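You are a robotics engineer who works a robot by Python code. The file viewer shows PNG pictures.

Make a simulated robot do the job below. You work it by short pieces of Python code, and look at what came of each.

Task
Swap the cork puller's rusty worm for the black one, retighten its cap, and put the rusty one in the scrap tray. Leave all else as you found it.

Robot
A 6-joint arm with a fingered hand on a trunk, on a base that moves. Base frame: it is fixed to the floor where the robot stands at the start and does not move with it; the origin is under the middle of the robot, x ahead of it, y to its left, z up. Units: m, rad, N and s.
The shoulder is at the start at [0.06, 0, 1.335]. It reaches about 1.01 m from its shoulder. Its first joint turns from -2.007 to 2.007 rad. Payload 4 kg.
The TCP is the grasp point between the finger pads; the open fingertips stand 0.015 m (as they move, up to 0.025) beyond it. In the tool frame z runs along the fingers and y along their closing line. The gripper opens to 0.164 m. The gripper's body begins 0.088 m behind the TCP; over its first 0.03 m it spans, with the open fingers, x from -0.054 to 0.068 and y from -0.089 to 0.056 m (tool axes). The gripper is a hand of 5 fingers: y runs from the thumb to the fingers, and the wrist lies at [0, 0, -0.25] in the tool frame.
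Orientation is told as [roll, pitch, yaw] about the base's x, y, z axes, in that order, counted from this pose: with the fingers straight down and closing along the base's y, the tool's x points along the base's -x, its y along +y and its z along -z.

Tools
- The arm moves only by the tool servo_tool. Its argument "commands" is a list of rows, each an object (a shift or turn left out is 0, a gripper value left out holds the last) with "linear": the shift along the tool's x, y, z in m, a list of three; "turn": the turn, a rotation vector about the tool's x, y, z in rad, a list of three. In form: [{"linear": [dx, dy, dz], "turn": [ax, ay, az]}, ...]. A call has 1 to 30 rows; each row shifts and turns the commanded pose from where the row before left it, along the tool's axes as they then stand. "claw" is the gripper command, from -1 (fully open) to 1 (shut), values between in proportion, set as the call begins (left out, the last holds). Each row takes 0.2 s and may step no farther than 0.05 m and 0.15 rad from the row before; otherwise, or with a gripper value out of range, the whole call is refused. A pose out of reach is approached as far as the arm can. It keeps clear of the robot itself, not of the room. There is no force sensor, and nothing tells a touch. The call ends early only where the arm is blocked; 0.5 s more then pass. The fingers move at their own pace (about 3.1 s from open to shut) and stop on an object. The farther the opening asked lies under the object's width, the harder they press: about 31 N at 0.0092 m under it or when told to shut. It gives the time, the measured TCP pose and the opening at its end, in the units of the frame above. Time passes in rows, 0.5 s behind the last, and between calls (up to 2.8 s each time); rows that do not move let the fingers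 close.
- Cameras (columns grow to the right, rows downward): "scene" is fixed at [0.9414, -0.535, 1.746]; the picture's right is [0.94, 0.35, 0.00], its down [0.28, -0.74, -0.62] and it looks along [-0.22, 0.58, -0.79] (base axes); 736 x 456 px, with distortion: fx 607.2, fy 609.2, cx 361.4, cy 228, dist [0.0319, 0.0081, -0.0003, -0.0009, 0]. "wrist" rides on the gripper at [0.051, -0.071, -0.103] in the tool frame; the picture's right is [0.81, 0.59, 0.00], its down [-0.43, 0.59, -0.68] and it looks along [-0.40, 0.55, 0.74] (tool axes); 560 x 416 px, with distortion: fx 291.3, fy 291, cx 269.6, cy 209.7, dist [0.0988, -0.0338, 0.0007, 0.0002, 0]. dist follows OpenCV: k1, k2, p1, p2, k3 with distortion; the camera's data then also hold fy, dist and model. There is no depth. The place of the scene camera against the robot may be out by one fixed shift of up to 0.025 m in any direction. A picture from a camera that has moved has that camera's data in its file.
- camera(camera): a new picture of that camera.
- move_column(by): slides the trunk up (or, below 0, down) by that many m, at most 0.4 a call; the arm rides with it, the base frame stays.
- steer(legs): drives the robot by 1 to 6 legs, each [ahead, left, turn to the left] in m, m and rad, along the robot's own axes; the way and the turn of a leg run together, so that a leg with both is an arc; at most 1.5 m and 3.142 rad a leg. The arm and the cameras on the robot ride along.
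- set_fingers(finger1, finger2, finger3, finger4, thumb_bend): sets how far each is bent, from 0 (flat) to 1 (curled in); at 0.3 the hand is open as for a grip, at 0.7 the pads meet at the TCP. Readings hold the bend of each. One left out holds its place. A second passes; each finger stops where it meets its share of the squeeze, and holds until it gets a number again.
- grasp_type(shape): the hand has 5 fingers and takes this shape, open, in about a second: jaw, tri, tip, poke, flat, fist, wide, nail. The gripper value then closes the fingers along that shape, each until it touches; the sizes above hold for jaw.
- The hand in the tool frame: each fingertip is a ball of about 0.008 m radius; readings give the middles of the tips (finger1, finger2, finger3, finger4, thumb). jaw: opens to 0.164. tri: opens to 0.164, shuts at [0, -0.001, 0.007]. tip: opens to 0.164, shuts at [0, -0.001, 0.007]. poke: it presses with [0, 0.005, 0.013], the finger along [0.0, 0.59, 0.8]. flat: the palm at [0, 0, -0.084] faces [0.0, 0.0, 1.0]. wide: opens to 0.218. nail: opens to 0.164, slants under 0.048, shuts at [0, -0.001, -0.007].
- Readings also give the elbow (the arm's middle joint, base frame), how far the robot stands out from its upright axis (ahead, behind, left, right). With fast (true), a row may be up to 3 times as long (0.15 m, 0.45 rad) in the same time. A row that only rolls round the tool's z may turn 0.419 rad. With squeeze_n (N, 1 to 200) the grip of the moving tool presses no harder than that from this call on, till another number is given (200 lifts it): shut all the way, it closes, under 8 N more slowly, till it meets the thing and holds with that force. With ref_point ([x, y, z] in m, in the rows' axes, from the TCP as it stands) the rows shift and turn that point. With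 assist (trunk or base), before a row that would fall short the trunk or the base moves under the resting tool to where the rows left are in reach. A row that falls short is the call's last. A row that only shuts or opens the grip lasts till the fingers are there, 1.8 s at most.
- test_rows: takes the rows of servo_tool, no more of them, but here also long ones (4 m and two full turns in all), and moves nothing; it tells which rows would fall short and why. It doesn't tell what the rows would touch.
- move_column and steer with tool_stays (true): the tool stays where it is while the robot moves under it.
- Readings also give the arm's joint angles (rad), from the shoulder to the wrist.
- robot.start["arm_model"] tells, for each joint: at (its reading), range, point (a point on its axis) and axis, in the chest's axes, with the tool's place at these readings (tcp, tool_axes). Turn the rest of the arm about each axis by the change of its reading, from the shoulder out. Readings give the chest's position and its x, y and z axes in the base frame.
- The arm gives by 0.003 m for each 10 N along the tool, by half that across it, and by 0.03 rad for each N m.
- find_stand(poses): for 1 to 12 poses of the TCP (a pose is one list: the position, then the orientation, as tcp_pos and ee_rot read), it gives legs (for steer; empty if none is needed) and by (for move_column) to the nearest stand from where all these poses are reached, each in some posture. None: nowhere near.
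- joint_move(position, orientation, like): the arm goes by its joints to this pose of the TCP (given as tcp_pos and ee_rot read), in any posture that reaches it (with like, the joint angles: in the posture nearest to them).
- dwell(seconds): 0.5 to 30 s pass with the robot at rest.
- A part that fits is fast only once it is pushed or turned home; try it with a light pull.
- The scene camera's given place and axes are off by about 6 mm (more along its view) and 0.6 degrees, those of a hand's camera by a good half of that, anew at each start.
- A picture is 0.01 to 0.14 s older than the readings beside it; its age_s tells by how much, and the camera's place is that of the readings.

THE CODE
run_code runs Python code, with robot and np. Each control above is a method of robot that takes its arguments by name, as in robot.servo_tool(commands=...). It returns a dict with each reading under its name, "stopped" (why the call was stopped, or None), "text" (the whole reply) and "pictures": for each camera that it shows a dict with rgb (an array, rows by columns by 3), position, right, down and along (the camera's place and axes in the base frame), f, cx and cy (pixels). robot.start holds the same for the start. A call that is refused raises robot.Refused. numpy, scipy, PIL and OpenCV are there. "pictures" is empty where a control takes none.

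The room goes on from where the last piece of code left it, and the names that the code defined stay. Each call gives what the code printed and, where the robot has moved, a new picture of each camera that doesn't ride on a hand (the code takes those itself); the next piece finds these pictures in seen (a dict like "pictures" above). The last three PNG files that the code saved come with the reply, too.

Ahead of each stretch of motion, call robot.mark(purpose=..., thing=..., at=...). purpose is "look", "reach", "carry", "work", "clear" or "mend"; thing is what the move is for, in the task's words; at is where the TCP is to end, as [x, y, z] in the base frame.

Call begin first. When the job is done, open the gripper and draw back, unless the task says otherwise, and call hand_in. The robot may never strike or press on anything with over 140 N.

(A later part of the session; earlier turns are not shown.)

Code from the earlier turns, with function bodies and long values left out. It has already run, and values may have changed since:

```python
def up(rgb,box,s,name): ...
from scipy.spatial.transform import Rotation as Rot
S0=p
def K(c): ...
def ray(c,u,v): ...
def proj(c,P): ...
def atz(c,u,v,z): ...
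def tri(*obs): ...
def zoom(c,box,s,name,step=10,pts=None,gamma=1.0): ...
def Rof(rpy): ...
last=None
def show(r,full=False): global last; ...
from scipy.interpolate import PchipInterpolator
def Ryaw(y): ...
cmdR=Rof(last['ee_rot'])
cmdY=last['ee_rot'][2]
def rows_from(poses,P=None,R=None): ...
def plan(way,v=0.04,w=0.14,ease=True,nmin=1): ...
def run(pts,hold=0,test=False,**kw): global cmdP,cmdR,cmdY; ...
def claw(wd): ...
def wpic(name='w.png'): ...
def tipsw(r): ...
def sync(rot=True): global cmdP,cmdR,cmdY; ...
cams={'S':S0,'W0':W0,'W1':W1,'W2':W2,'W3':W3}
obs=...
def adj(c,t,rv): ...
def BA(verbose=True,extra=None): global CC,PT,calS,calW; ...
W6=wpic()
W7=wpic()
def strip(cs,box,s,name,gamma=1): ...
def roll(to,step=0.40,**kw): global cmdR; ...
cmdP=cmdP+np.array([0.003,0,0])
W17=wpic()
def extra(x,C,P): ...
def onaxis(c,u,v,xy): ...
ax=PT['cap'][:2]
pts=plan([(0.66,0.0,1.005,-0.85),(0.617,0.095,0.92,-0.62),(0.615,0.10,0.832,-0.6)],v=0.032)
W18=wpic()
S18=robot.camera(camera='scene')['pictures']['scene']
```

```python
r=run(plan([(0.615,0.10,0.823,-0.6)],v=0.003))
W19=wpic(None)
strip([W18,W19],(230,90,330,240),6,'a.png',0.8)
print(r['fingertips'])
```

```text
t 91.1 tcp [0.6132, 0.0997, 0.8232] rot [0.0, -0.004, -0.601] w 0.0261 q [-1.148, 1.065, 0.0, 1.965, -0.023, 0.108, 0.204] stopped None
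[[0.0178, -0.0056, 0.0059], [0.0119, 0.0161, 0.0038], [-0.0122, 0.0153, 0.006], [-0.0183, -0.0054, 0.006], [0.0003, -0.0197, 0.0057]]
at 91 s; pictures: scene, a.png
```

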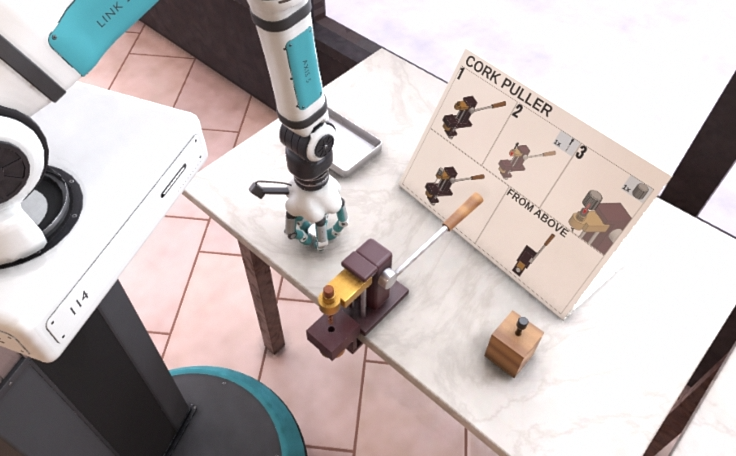

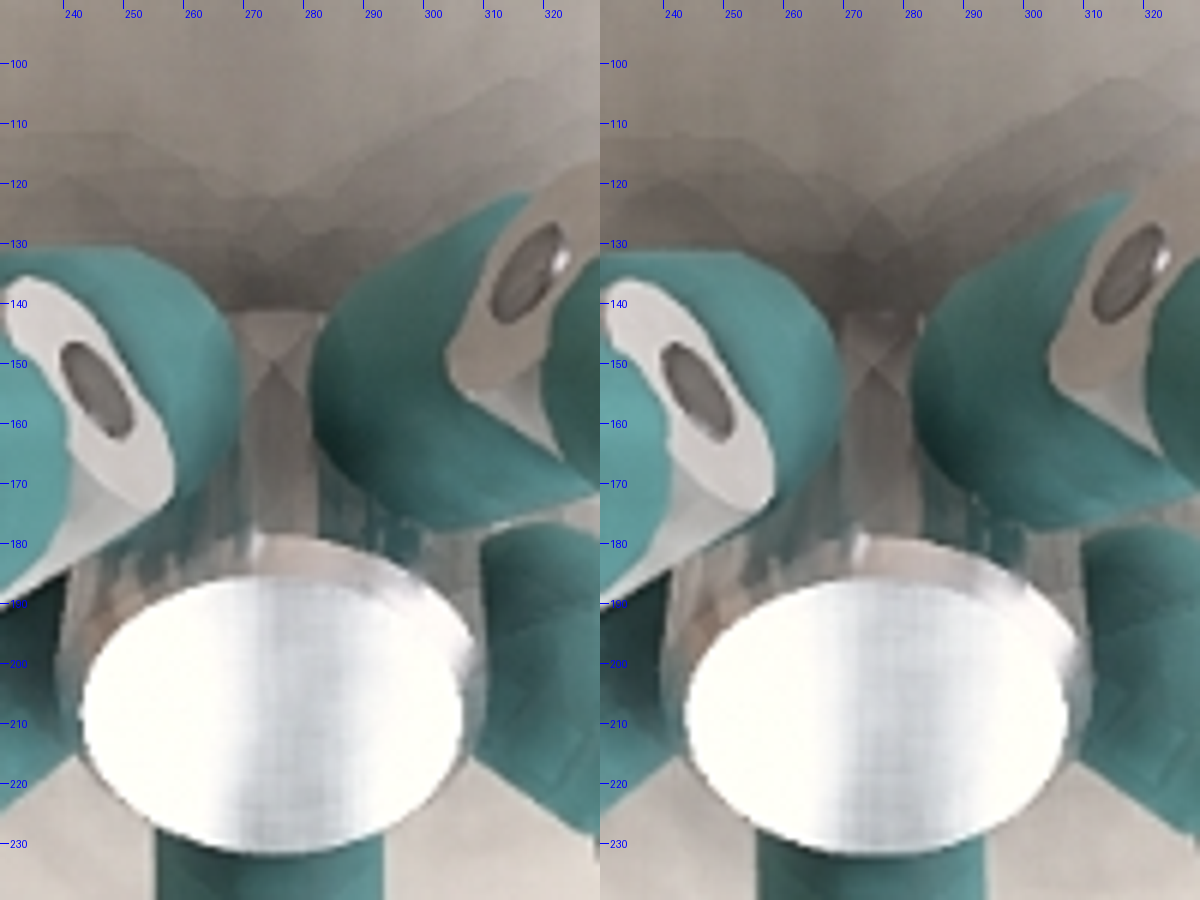

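```python
capdown=dict(tcp=np.array(last['tcp_pos']),cmd=cmdP.copy())
robot.mark(purpose='clear',thing="cork puller's cap",at=[0.615,0.10,0.87])
r=run([(0.615,0.10,0.824,-0.6)]*2,claw=claw(0.048))
W20=wpic(None)
robot.mark(purpose='reach',thing="rusty worm",at=[0.7214,-0.0862,0.985])
pts=plan([(0.615,0.10,0.87,-0.6),(0.628,0.07,0.965,-0.6),(0.68,-0.025,1.012,-0.6),(0.7218,-0.0858,0.992,-0.6)],v=0.032)
r=run(pts)
W21=wpic()
S21=robot.camera(camera='scene')['pictures']['scene']
zoom(W21,(230,60,330,200),8,'a.png',gamma=0.8)
zoom(S21,(280,200,380,340),7,'b.png')
```

```text
t 92.0 tcp [0.6131, 0.0999, 0.823] rot [0.0, -0.004, -0.601] w 0.0337 q [-1.148, 1.065, 0.0, 1.967, -0.019, 0.108, 0.202] stopped None
t 95.0 tcp [0.72, -0.0857, 0.9909] rot [0.0, -0.002, -0.602] w 0.0482 q [-0.606, 0.497, 0.0, 2.416, 0.003, 0.227, -0.365] stopped None
at 95 s; pictures: scene, w.png, a.png, b.png
```

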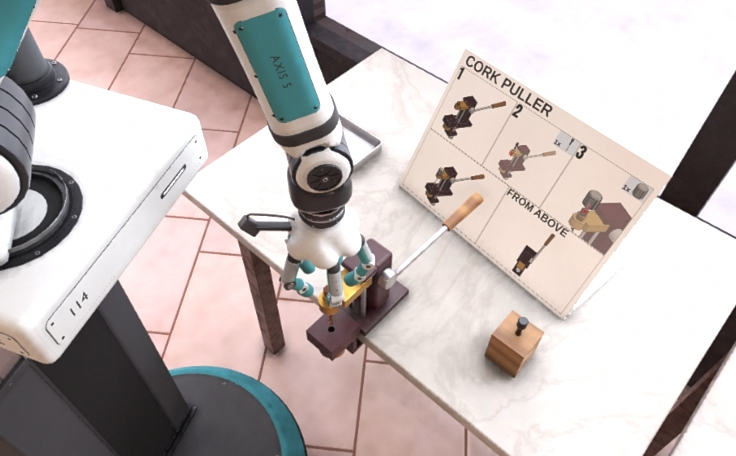

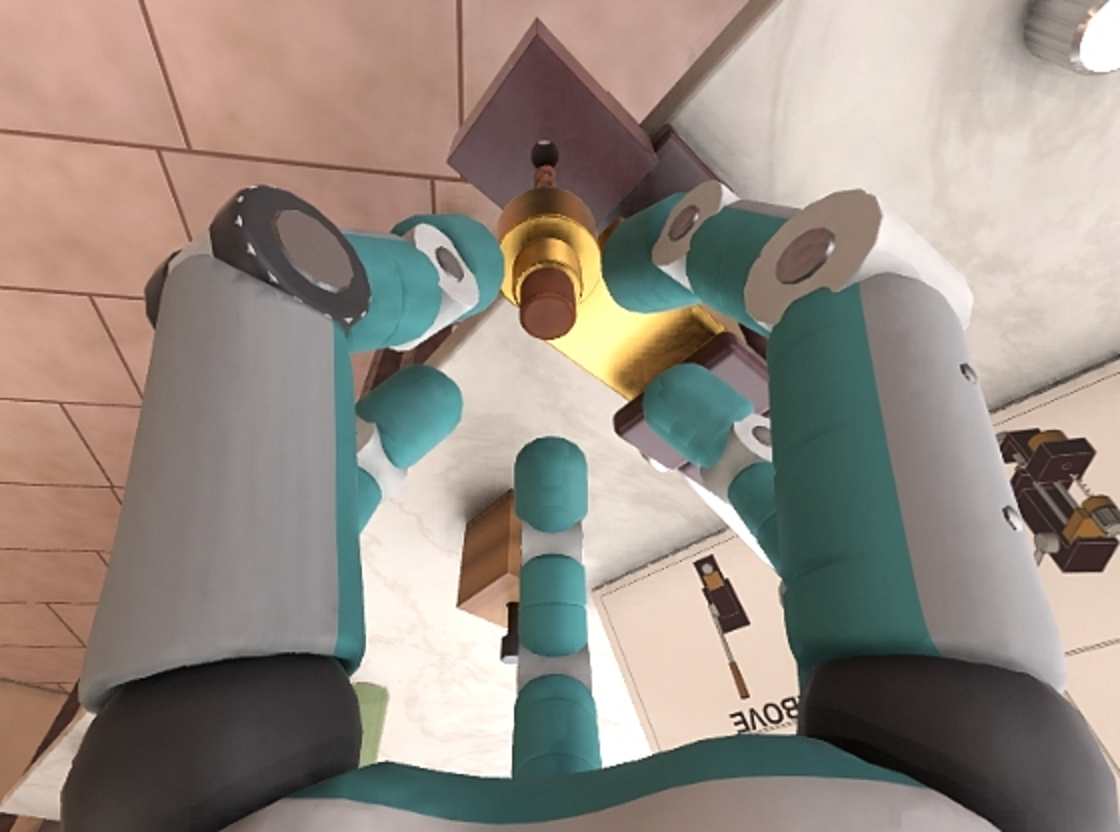

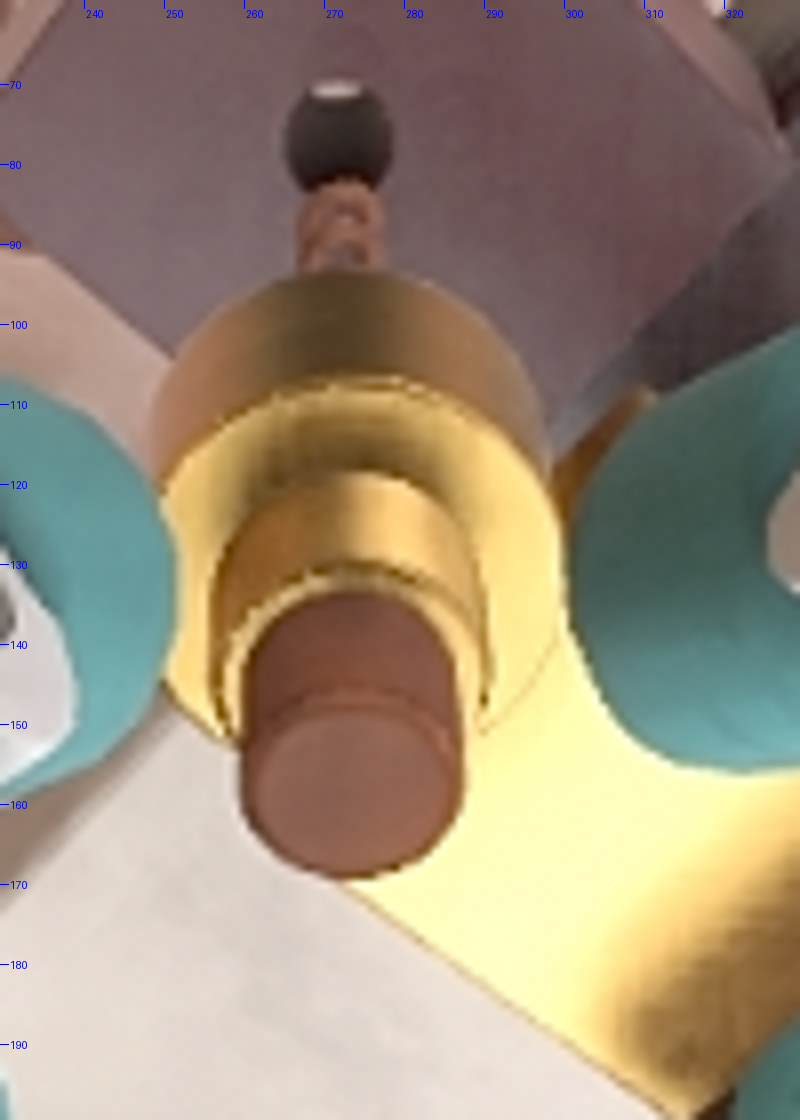

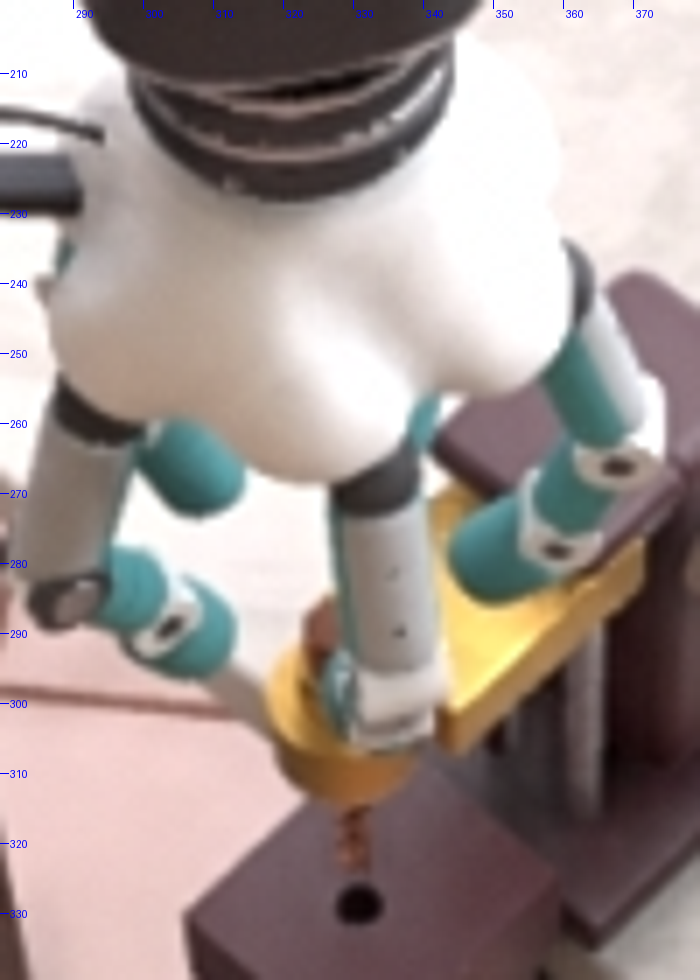

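```python
def cw(W): return adj(W,calW[:3],calW[3:])
def cs(): return adj(S0,calS[:3],calS[3:])
print('head',atz(cw(W21),273.5,158.6,0.958),'hole',atz(cw(W21),272,76.3,0.8323),'tcp',W21['tcp'])
print('cap on table',atz(cw(W20),275.5,208,0.7974+0.0335))
robot.mark(purpose='reach',thing="rusty worm",at=[0.7214,-0.0862,0.958])
r=run(plan([(0.7226,-0.0860,0.9592,-0.6)],v=0.012),claw=claw(0.034))
W22=wpic(None)
zoom(W22,(215,70,335,260),6,'a.png',gamma=0.8)
print(r['fingertips'])
```

```text
head [ 0.7216 -0.0867  0.958 ] hole [ 0.7214 -0.0869  0.8323] tcp [ 0.72   -0.0857  0.9909]
cap on table [0.6132 0.0989 0.8309]
t 96.3 tcp [0.7225, -0.0866, 0.9593] rot [-0.001, -0.002, -0.603] w 0.0325 q [-0.602, 0.606, 0.0, 2.384, -0.007, 0.15, -0.358] stopped None
[[0.0145, -0.0056, 0.0032], [0.0088, 0.0118, 0.0024], [-0.0091, 0.0134, 0.003], [-0.0158, -0.0051, 0.0031], [0.0002, -0.0172, 0.0035]]
at 96 s; pictures: scene, a.png
```

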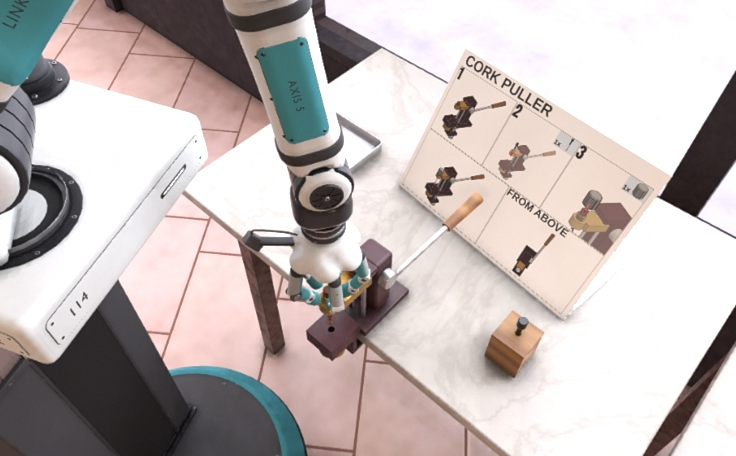

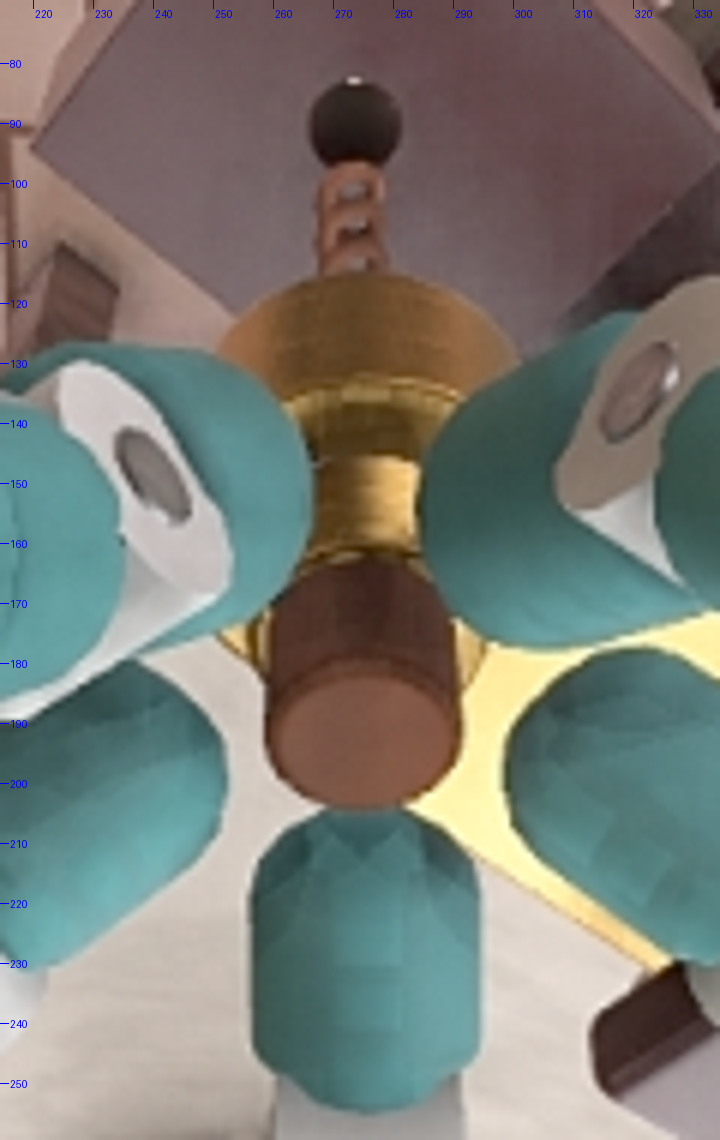

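```python
print('head',atz(cw(W22),275.2,192.7,0.958),'hole',atz(cw(W22),273.7,90,0.8323),'tcp',W22['tcp'])
r=run([(0.7222,-0.0860,0.9587,-0.6)],hold=3,claw=1.0,squeeze_n=15)
W23=wpic(None)
strip([W22,W23],(225,70,325,260),6,'a.png',gamma=0.8)
print(r['fingertips'],r['bend'])
```

```text
head [ 0.72   -0.0868  0.958 ] hole [ 0.7213 -0.0859  0.8323] tcp [ 0.7225 -0.0866  0.9593]
t 98.5 tcp [0.7217, -0.0856, 0.9579] rot [-0.001, -0.002, -0.603] w 0.0133 q [-0.604, 0.607, 0.0, 2.382, -0.007, 0.15, -0.354] stopped None
[[0.0122, -0.0036, 0.0061], [0.0066, 0.0104, 0.006], [-0.0076, 0.011, 0.0055], [-0.0133, -0.0042, 0.006], [-0.0001, -0.0144, 0.0059]] [0.68, 0.68, 0.68, 0.67, 0.66]
at 98 s; pictures: scene, a.png
```

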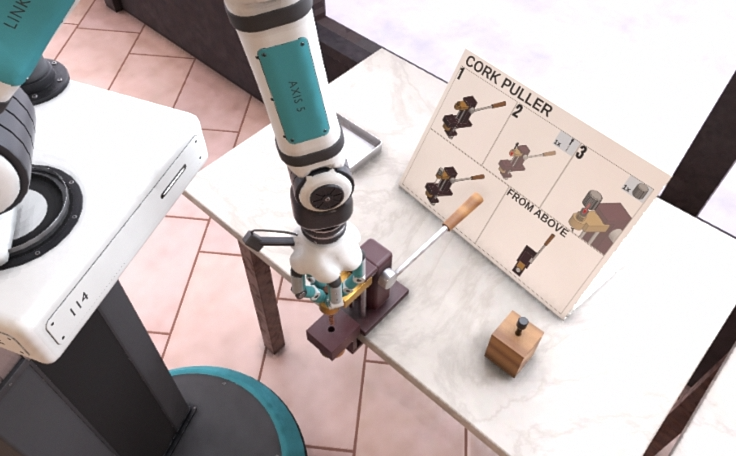

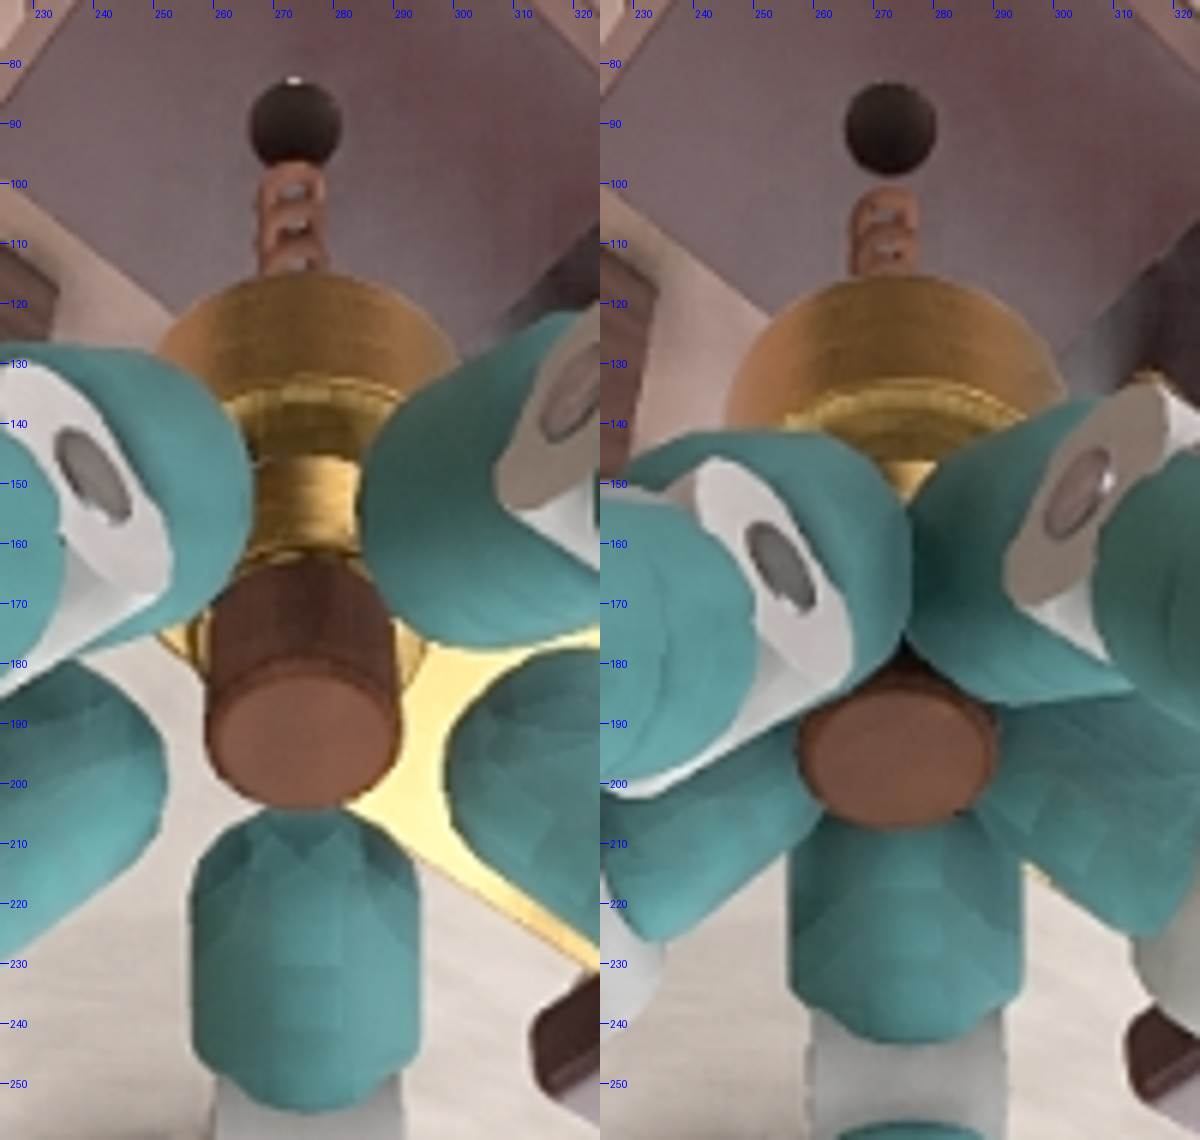

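```python
robot.mark(purpose='carry',thing="rusty worm",at=[0.7217,-0.086,1.08])
r=run(plan([(0.7222,-0.0860,0.985,-0.6)],v=0.007))
W24=wpic(None)
if abs(r['tcp_pos'][2]-0.985)<0.004 and r['gripper_width']>0.008:
    r=run(plan([(0.7222,-0.0860,1.082,-0.6)],v=0.014))
W25=wpic()
S25=robot.camera(camera='scene')['pictures']['scene']
strip([W24,W25],(230,30,320,220),6,'a.png',gamma=0.8)
zoom(S25,(290,200,380,340),8,'b.png')
```

```text
t 99.9 tcp [0.7209, -0.0862, 0.9842] rot [-0.001, -0.002, -0.603] w 0.0133 q [-0.606, 0.522, 0.0, 2.407, -0.005, 0.211, -0.356] stopped None
t 102.0 tcp [0.7207, -0.0843, 1.0813] rot [-0.001, -0.002, -0.603] w 0.0133 q [-0.607, 0.209, 0.0, 2.45, -0.003, 0.48, -0.358] stopped None
at 102 s; pictures: scene, w.png, a.png, b.png
```

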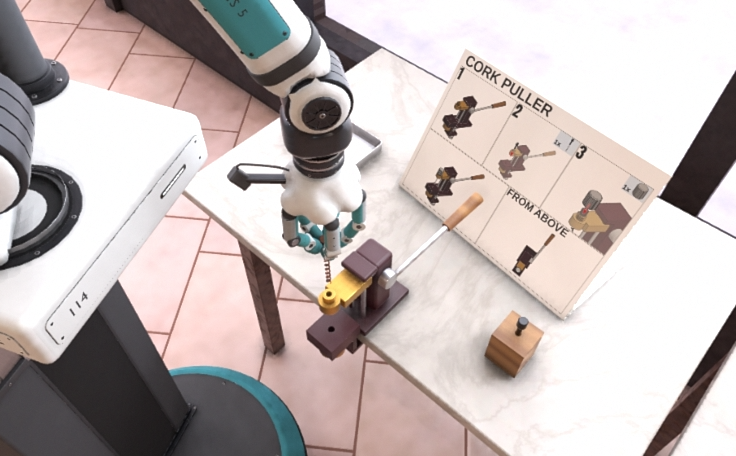

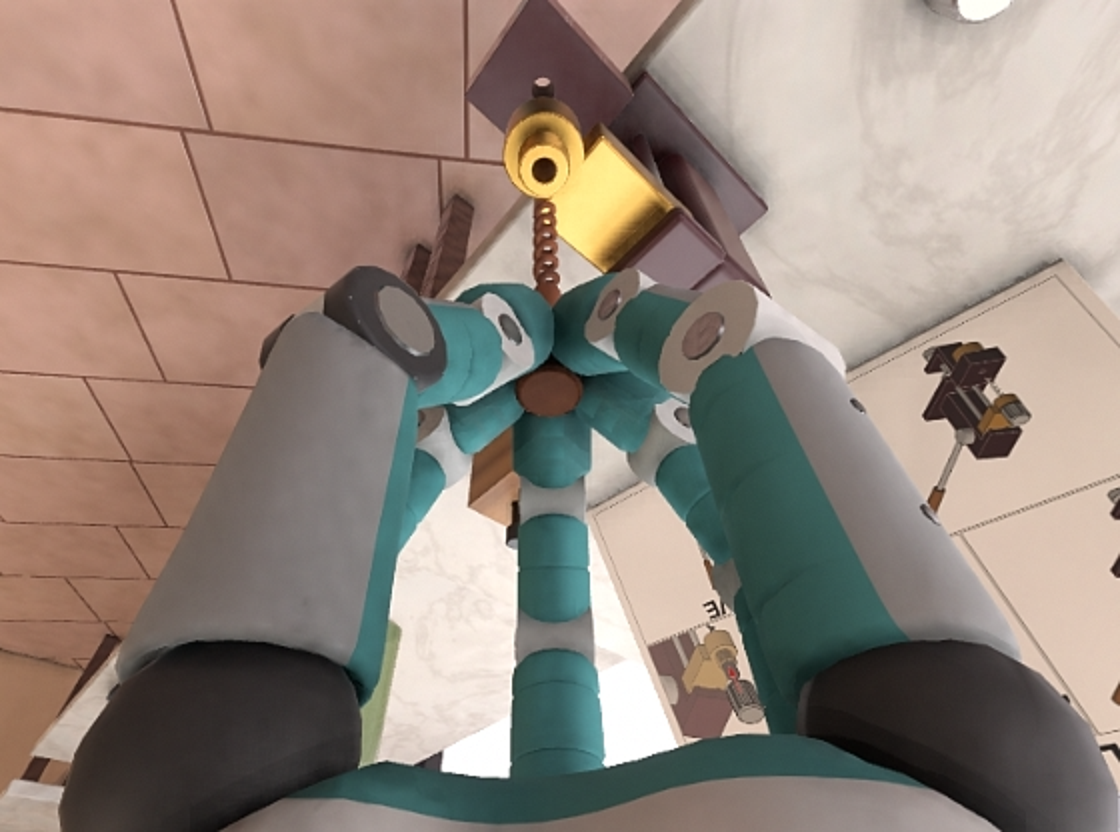

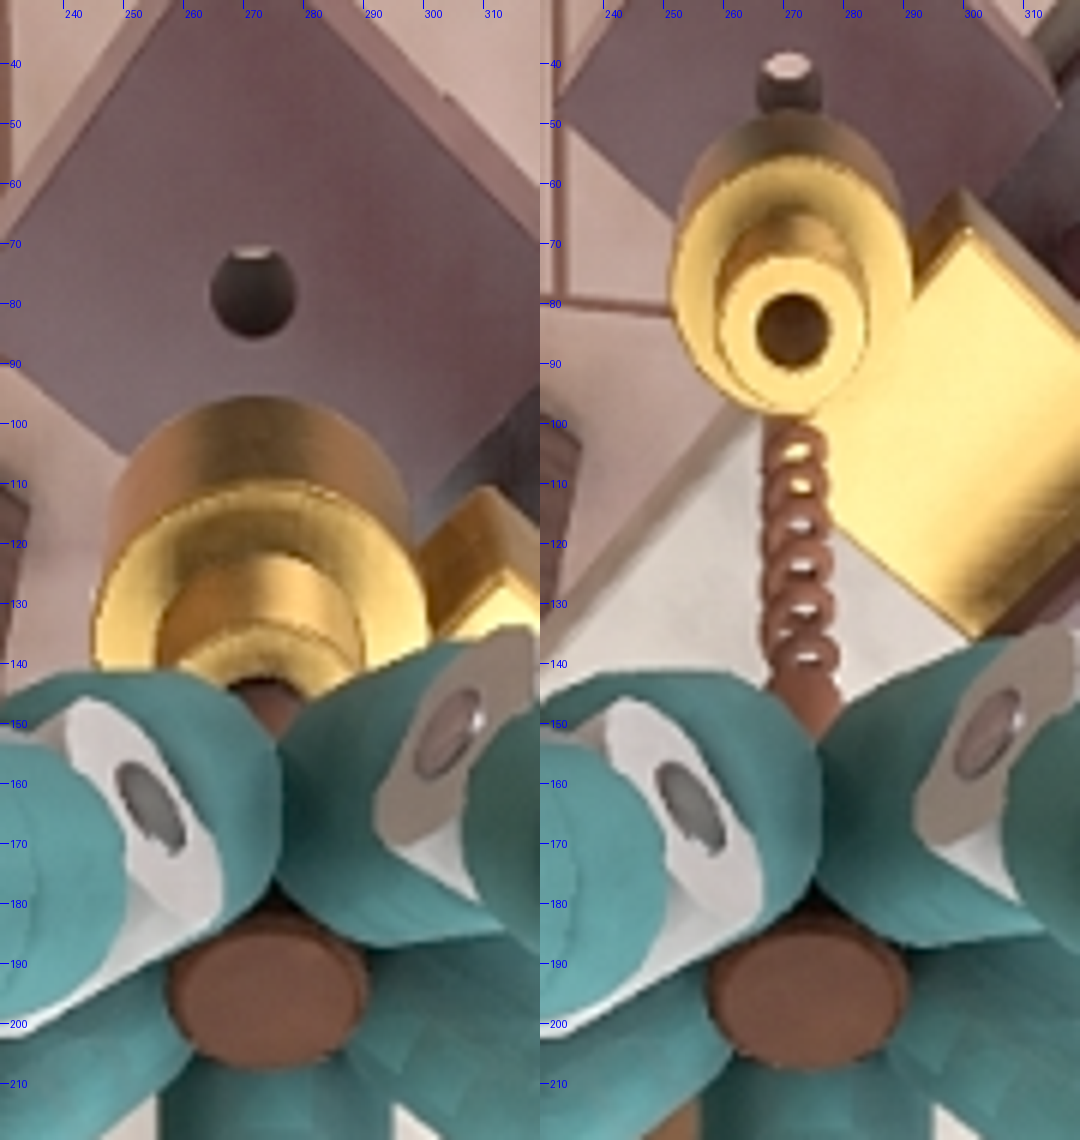

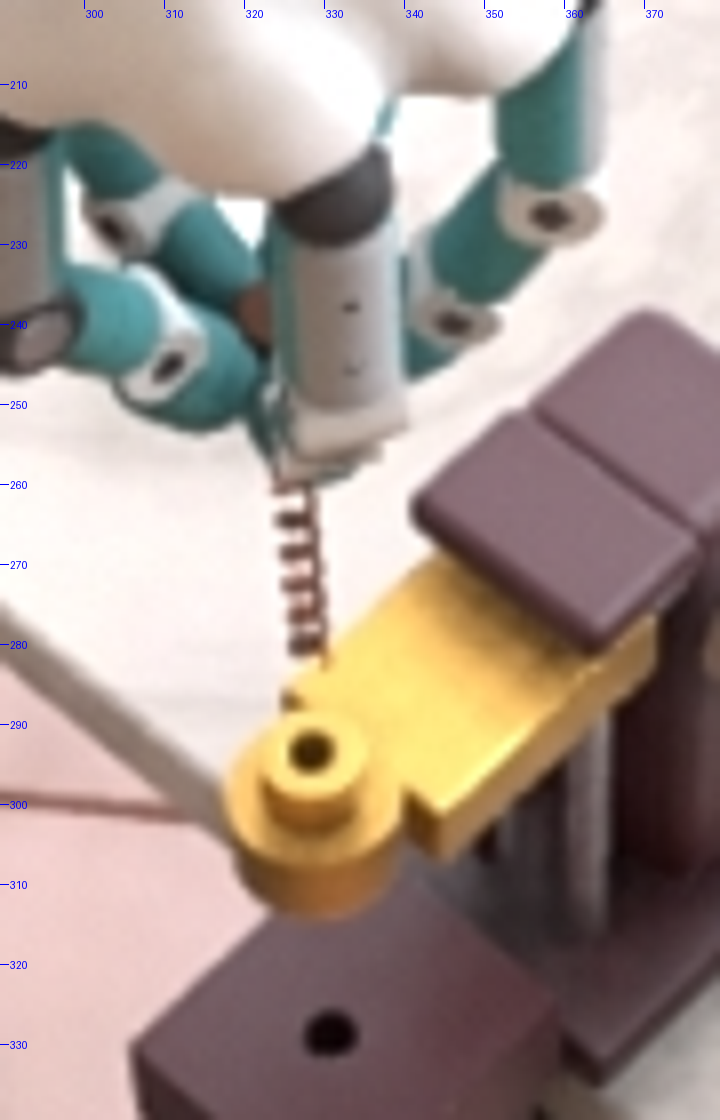

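```python
cams.update(W25=W25,W21=W21,W22=W22)
obs['bore']=[('S',328.4,293.5,.3),('W25',271.7,84.5,.3)]
obs['hole']+=[('W21',272,76.3,.4),('W22',273.7,90,.4),('W25',271.2,44.2,.6)]
obs['plateR']+=[('W21',223.5,81,.7),('W22',219.5,94,.6),('W25',232,46.5,.6)]
def extra(x,C,P):
    return [(P['hole'][:2]-P['cap'][:2])/0.0002,(P['bore'][:2]-P['cap'][:2])/0.0002,(P['blkhole'][:2]-P['black'][:2])/0.001,
            (P['plateL'][2]-P['hole'][2])/0.0002,(P['plateR'][2]-P['hole'][2])/0.0002,(P['blkBL'][2]-P['blkBR'][2])/.0003,(P['blkTL'][2]-P['blkTR'][2])/.0003,(P['blkTL'][2]-P['blkhole'][2])/.0003,(P['blkBL'][2]-0.7985)/0.0015]
BA(extra=extra)
print('tip',tri((CC['S'],327.8,285),(CC['W25'],272,104.5)))
TR=np.array([atz(CC['S'],*uv,0.819) for uv in ((286,131.5),(323.5,104.5),(382,142.3),(345,172))]); print(TR,TR.mean(0),np.linalg.norm(np.diff(np.r_[TR,TR[:1]],axis=0),axis=1))
zoom(W25,(255,70,290,155),14,'a.png',gamma=0.8,step=5)
zoom(S25,(315,252,342,305),20,'b.png',step=5)
```

```text
cost 14.760803537133604 S [-0.0019  0.0036  0.0085  0.0005  0.0045 -0.0012] W [-0.0025  0.0005 -0.0003 -0.0056 -0.0027  0.0052] sdW [0.0006 0.0015 0.0016 0.0024 0.0023 0.0027]
cap [ 0.7215 -0.0863  0.9622] sd [0.0003 0.0003 0.0021] [('S', [-0.1, 0.1]), ('W2', [-0.2, 0.0]), ('W3', [0.1, 0.2]), ('W4', [-0.2, -0.2])]
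goldR [ 0.7455 -0.082   0.9296] sd [0.0005 0.0005 0.0023] [('S', [-0.4, 0.4]), ('W2', [0.3, 0.1]), ('W3', [-0.2, 0.1])]
goldL [ 0.7064 -0.0666  0.9299] sd [0.0004 0.0004 0.0021] [('W2', [0.0, -0.3]), ('W0', [0.2, 0.4]), ('W4', [0.1, 0.0]), ('W17', [-0.3, 0.1])]
plateR [ 0.738  -0.1248  0.8333] sd [0.0004 0.0004 0.0022] [('S', [0.3, 0.7]), ('W0', [-0.5, 0.3]), ('W3', [0.2, -0.1]), ('W6', [0.3, 0.0]), ('W17', [0.2, -0.4]), ('W7', [-0.1, -0.1]), ('W21', [-0.3, -0.8]), ('W22', [-0.0, -0.1]), ('W25', [0.0, 0.7])]
plateL [ 0.6832 -0.1029  0.8332] sd [0.0005 0.0004 0.0022] [('S', [0.1, -0.5]), ('W0', [-0.2, 0.1]), ('W2', [0.3, 0.1]), ('W6', [-0.0, 0.3]), ('W17', [-0.4, -1.2])]
hole [ 0.7214 -0.0863  0.8332] sd [0.0003 0.0003 0.0022] [('S', [0.2, -0.1]), ('W0', [0.1, -0.1]), ('W6', [-0.1, -0.2]), ('W17', [-0.0, 0.5]), ('W7', [0.1, -0.0]), ('W21', [0.2, 0.2]), ('W22', [-0.1, 0.0]), ('W25', [0.0, -0.2])]
blkTL [ 0.9738 -0.0243  0.872 ] sd [0.0017 0.0012 0.0017] [('S', [0.0, -0.4]), ('W1', [-0.0, 0.0]), ('W17', [-0.2, 0.0])]
blkTR [ 1.0289 -0.0463  0.872 ] sd [0.0019 0.0013 0.0017] [('S', [-0.1, -0.1]), ('W1', [-0.2, -0.2]), ('W17', [0.0, 0.0])]
blkBL [ 0.9735 -0.0246  0.7985] sd [0.0016 0.0012 0.0014] [('S', [-0.2, 0.2]), ('W1', [-0.0, 0.1]), ('W2', [-0.2, -0.5]), ('W17', [-0.1, 0.5])]
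blkBR [ 1.0284 -0.0462  0.7985] sd [0.0019 0.0015 0.0014] [('S', [0.1, -0.0]), ('W1', [-0.0, 0.2]), ('W17', [-0.1, -0.3])]
blkhole [ 1.0121 -0.0072  0.8721] sd [0.0019 0.0013 0.0017] [('S', [0.0, 0.1]), ('W1', [-0.0, -0.0]), ('W17', [-0.0, -0.1])]
cardcap [0.9913 0.1522 0.8194] sd [0.0024 0.0034 0.0031] [('S', [0.0, 0.0]), ('W1', [0.1, 0.0])]
black [ 1.0121 -0.0073  0.9117] sd [0.0019 0.0012 0.0017] [('S', [-0.0, 0.1]), ('W17', [0.1, 0.0])]
bore [ 0.7215 -0.0864  0.9437] sd [0.0004 0.0003 0.0023] [('S', [-0.0, -0.0]), ('W25', [0.1, -0.0])]
tip (array([ 0.7238, -0.087 ,  0.9721]), [0.0021183580601075325, 0.0021183580601075655])
[[0.4431 0.3342 0.819 ]
 [0.4855 0.4453 0.819 ]
 [0.6506 0.377  0.819 ]
 [0.6078 0.2675 0.819 ]] [0.5467 0.356  0.819 ] [0.1189 0.1786 0.1176 0.1777]
at 102 s; pictures: a.png, b.png
```

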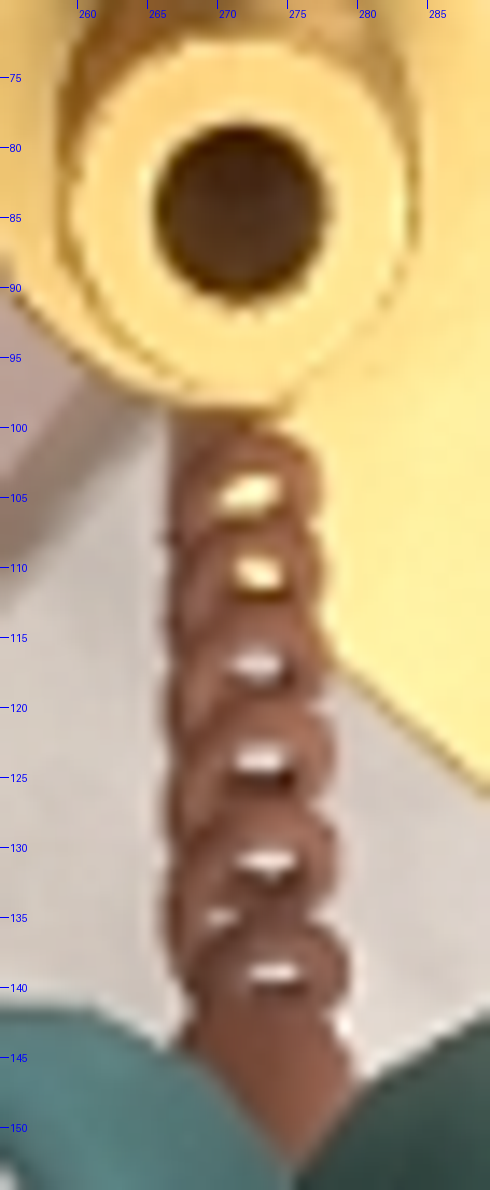

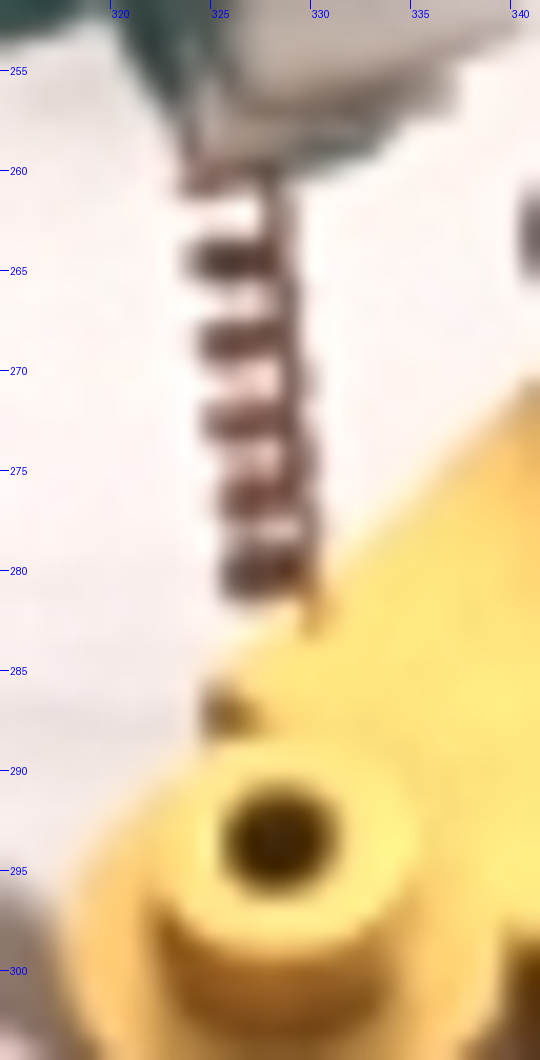

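```python
dT=np.array([-0.45,0.893]); dT/=np.linalg.norm(dT); aT=np.array([dT[1],-dT[0],0])
cmdT=0.0
def R5(q): return Rot.from_rotvec(aT*q[4]).as_matrix()@Ryaw(q[3])
def plan5(way,v=0.04,w=0.13):
    Q=np.array([[*cmdP,cmdY,cmdT]]+[list(q) for q in way],float)
    m=lambda D: np.maximum(np.linalg.norm(np.diff(D[:,:3],axis=0),axis=1)/v,np.linalg.norm(np.diff(D[:,3:],axis=0),axis=1)/w)
    s=np.r_[0,np.cumsum(m(Q)+1e-6)]
    D=PchipInterpolator(s,Q)(np.linspace(0,s[-1],2000)); c=np.r_[0,np.cumsum(m(D)+1e-9)]
    n=int(np.ceil(c[-1]+(1 if c[-1]>2 else 0))); wt=np.ones(n)
    if n>3: wt[0]=wt[-1]=.5
    t=np.cumsum(wt)/wt.sum()*c[-1]
    return np.array([np.interp(t,c,D[:,i]) for i in range(5)]).T
def run5(pts,test=False,**kw):
    global cmdP,cmdR,cmdY,cmdT
    assert len(pts)<=30
    rows=rows_from([(np.array(q[:3]),R5(q)) for q in pts])
    if test: print(len(pts),robot.test_rows(commands=rows)['text']); return
    r=robot.servo_tool(commands=rows,**kw); q=pts[-1]
    cmdP=np.array(q[:3]);cmdY=q[3];cmdT=q[4];cmdR=R5(q); show(r)
    if r['stopped']: print(r['text'])
    return r
th=np.radians(55); yawT=np.arctan2(-dT[1],-dT[0])-np.radians(18)
tipT=np.r_[TR.mean(0)[:2]+0.048*dT,0.805]
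PTray=tipT-0.105*R5([0,0,0,yawT,th])[:,2]; print(yawT,PTray)
pts=plan5([(0.66,0.08,1.06,-0.95,0.3),(0.585,0.27,0.97,yawT+0.08,th-0.1),(*PTray[:2],PTray[2]+0.025,yawT,th)],v=0.035)
run5(pts,test=True)
for q in pts: print(q,'tip',q[:3]+0.105*R5(q)[:,2],'wrist',q[:3]-0.25*R5(q)[:,2])
```

```text
-1.418177403040334 [0.5638 0.3221 0.8652]
16 every row is in reach
fingertips at the last pose, as now bent (base frame): [[0.558, 0.333, 0.896], [0.571, 0.333, 0.888], [0.571, 0.324, 0.876], [0.557, 0.317, 0.876], [0.548, 0.322, 0.889]]
[ 0.7164 -0.0703  1.0817 -0.6335  0.0221] tip [ 0.7154 -0.0682  0.9768] wrist [ 0.7189 -0.0752  1.3317]
[ 0.7048 -0.0389  1.0797 -0.7002  0.0701] tip [ 0.7015 -0.0324  0.975 ] wrist [ 0.7127 -0.0546  1.3291]
[ 0.6932 -0.0077  1.0761 -0.7662  0.1232] tip [0.6874 0.0038 0.9719] wrist [ 0.7071 -0.0352  1.3242]
[ 0.6816  0.0233  1.0711 -0.8316  0.1811] tip [0.6731 0.0402 0.9678] wrist [ 0.7019 -0.0169  1.317 ]
[ 0.6699  0.0541  1.0653 -0.8961  0.2437] tip [0.6585 0.0767 0.9634] wrist [0.697  0.0003 1.3079]
[ 0.6581  0.0848  1.059  -0.9601  0.3111] tip [0.6437 0.1135 0.959 ] wrist [0.6926 0.0165 1.297 ]
[ 0.6464  0.1152  1.0511 -1.0239  0.3899] tip [0.6284 0.1508 0.9539] wrist [0.6891 0.0303 1.2823]
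[ 0.6347  0.145   1.0411 -1.0873  0.4784] tip [0.613  0.1881 0.9479] wrist [0.6865 0.0422 1.263 ]
[ 0.6233  0.1741  1.0292 -1.1491  0.5713] tip [0.5977 0.2248 0.9409] wrist [0.6841 0.0534 1.2395]
[ 0.612   0.2025  1.0155 -1.2085  0.6638] tip [0.5829 0.2602 0.9328] wrist [0.6813 0.0649 1.2124]
[ 0.6011  0.2299  0.9997 -1.264   0.7509] tip [0.5688 0.2939 0.9229] wrist [0.6778 0.0776 1.1825]
[ 0.5906  0.256   0.9815 -1.3137  0.8262] tip [0.5559 0.325  0.9104] wrist [0.6733 0.0919 1.151 ]
[ 0.581   0.2798  0.9601 -1.3545  0.8811] tip [0.5446 0.3522 0.8933] wrist [0.6678 0.1076 1.1192]
[ 0.5733  0.299   0.9338 -1.3854  0.9209] tip [0.5356 0.3737 0.8703] wrist [0.6628 0.1213 1.0851]
[ 0.5668  0.3149  0.9051 -1.4088  0.9495] tip [0.5284 0.3912 0.844 ] wrist [0.6583 0.1334 1.0506]
[ 0.5638  0.3221  0.8902 -1.4182  0.9599] tip [0.5251 0.3989 0.83  ] wrist [0.656  0.1392 1.0336]
at 102 s; pictures: scene
```

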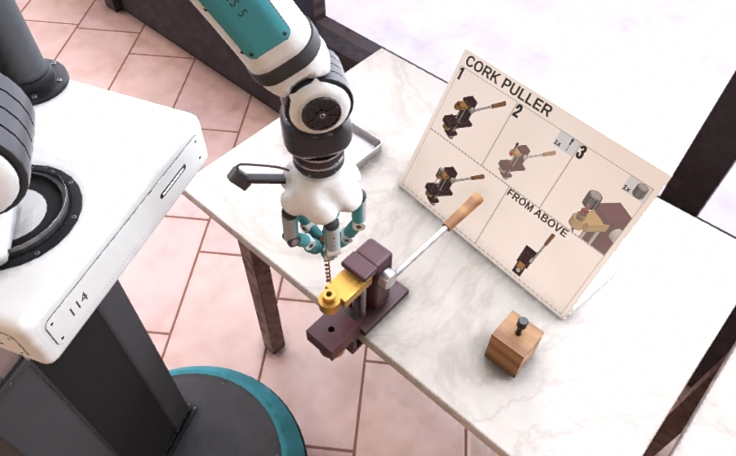

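```python
robot.mark(purpose='carry',thing="rusty worm",at=[float(x) for x in PTray])
r=run5(pts)
W26=wpic()
S26=robot.camera(camera='scene')['pictures']['scene']
zoom(S26,(275,85,415,215),7,'a.png')
print(r['text'])
```

```text
t 105.6 tcp [0.5626, 0.3221, 0.8886] rot [-0.416, 0.891, -1.62] w 0.0133 q [-1.103, 1.215, 0.0, 1.724, 2.075, 0.848, -1.04] stopped None
time: 105.6
tcp_pos: [0.5626, 0.3221, 0.8886]
ee_rot: [-0.416, 0.891, -1.62]
gripper_width: 0.0133
shape: jaw
bend: [0.68, 0.69, 0.68, 0.67, 0.66]
fingertips: [[0.0108, -0.0042, 0.0062], [0.0066, 0.0104, 0.006], [-0.0076, 0.011, 0.0055], [-0.0133, -0.0042, 0.006], [-0.0001, -0.0128, 0.0059]]
joint angles: [-1.103, 1.215, 0.0, 1.724, 2.075, 0.848, -1.04]
elbow: [0.598, 0.0316, 1.4229]
joints allow a turn about the tool's z of: [4.014, -1.92]
trunk travel left (down, up): [-0.863, 0.127]
robot x, y, heading: [0.3841, -0.2744, 0.004]
stands out: [0.333, 0.328, 0.625, 0.308]
chest position: [0.387, -0.2741, 1.335]
chest axes: [[1.0, 0.0031, -0.0006], [-0.0031, 1.0, -0.003], [0.0006, 0.003, 1.0]]
at 106 s; pictures: scene, w.png, a.png
```

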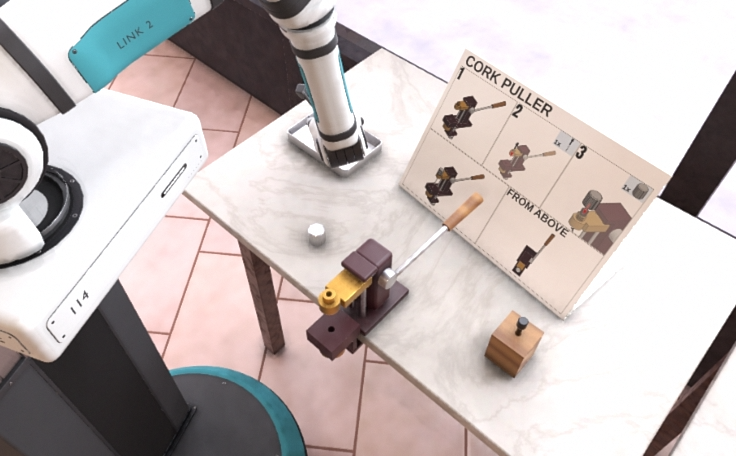

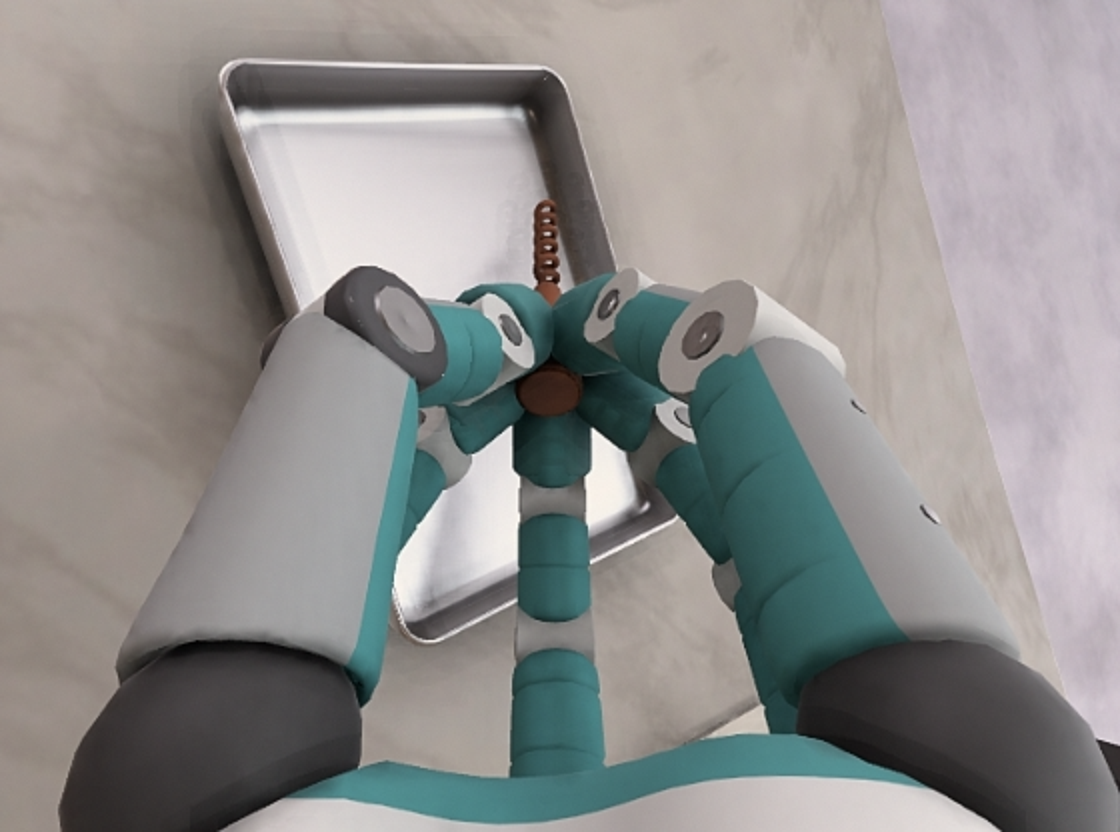

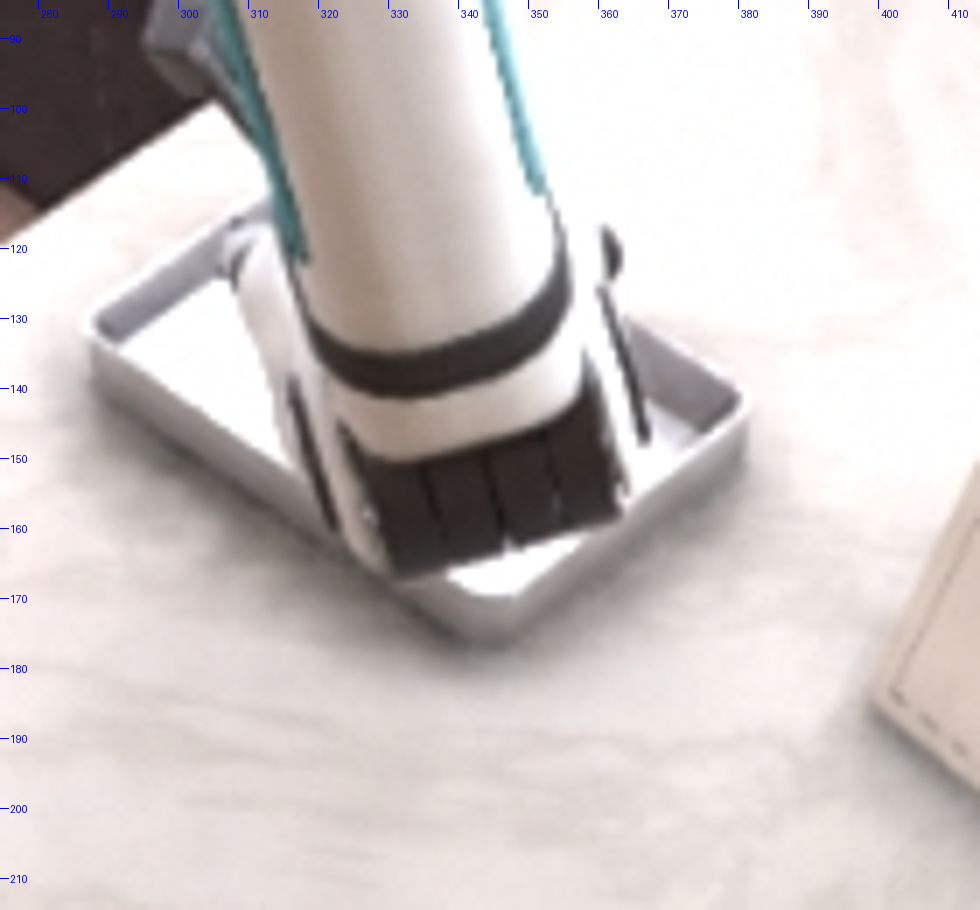

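```python
c=cw(W26)
T2=np.array([atz(c,*uv,0.82) for uv in ((108,30),(279,32),(208,324))]); print(T2)
print(tri((cs(),286,131.5),(c,108,29.5)),tri((cs(),323.5,104.5),(c,280,32)),tri((cs(),345,172),(c,207,325)))
zoom(W26,(90,10,370,340),3,'a.png',pts=proj(c,np.r_[TR,[tipT],[tipT-0.106*np.r_[dT,0]]]),step=20)
```

```text
[[0.4409 0.3328 0.82  ]
 [0.4832 0.4439 0.82  ]
 [0.6089 0.2676 0.82  ]]
(array([0.4431, 0.332 , 0.8218]), [0.0013430425802318465, 0.0013430425802319582]) (array([0.4806, 0.4559, 0.8091]), [5.6530279839337466e-06, 5.65302798369045e-06]) (array([0.6085, 0.2666, 0.8203]), [0.0003310327234266284, 0.00033103272342650754])
at 106 s; pictures: a.png
```

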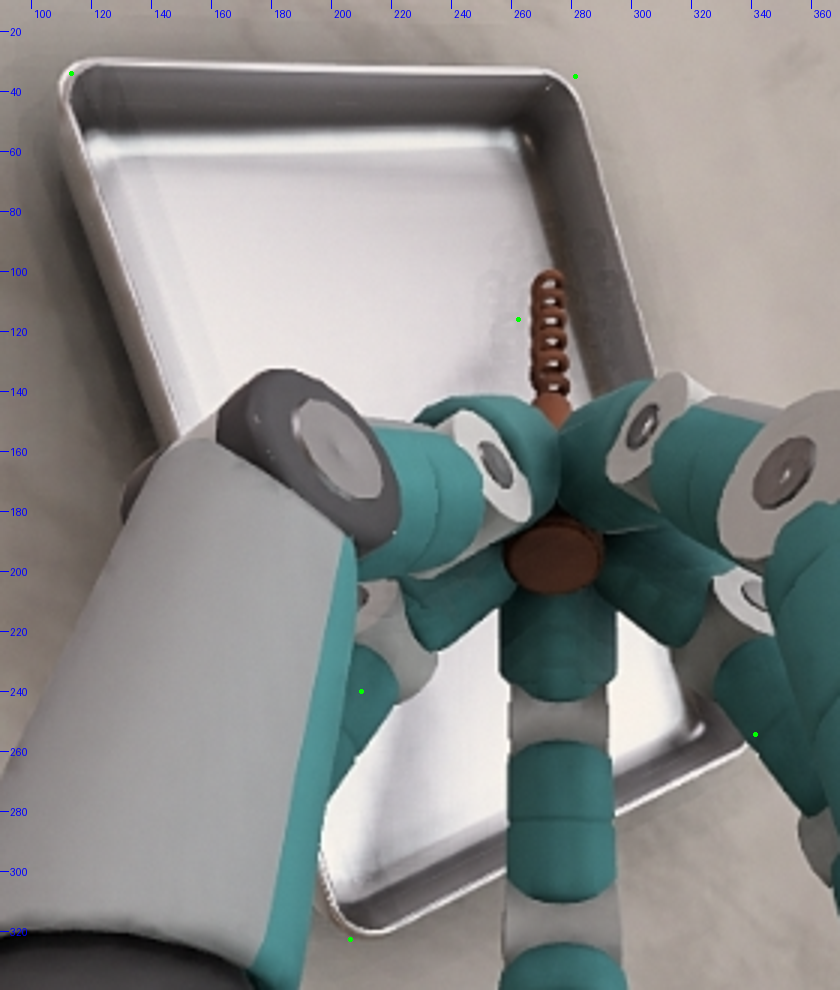

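```python
r=run5(plan5([(PTray[0],PTray[1],0.8665,yawT,th)],v=0.01))
W27=wpic(None)
robot.mark(purpose='clear',thing="rusty worm",at=[float(PTray[0]),float(PTray[1]),0.8665])
r=run5([(PTray[0],PTray[1],0.8665,yawT,th)]*5,claw=claw(0.065))
W28=wpic()
strip([W27,W28],(180,60,340,300),4,'a.png')
```

```text
t 106.6 tcp [0.5641, 0.3222, 0.865] rot [-0.416, 0.891, -1.622] w 0.014 q [-1.1, 1.278, 0.0, 1.674, 2.084, 0.857, -1.054] stopped None
t 109.2 tcp [0.5639, 0.322, 0.8647] rot [-0.416, 0.891, -1.62] w 0.064 q [-1.101, 1.278, 0.0, 1.674, 2.084, 0.853, -1.054] stopped None
at 109 s; pictures: scene, w.png, a.png
```

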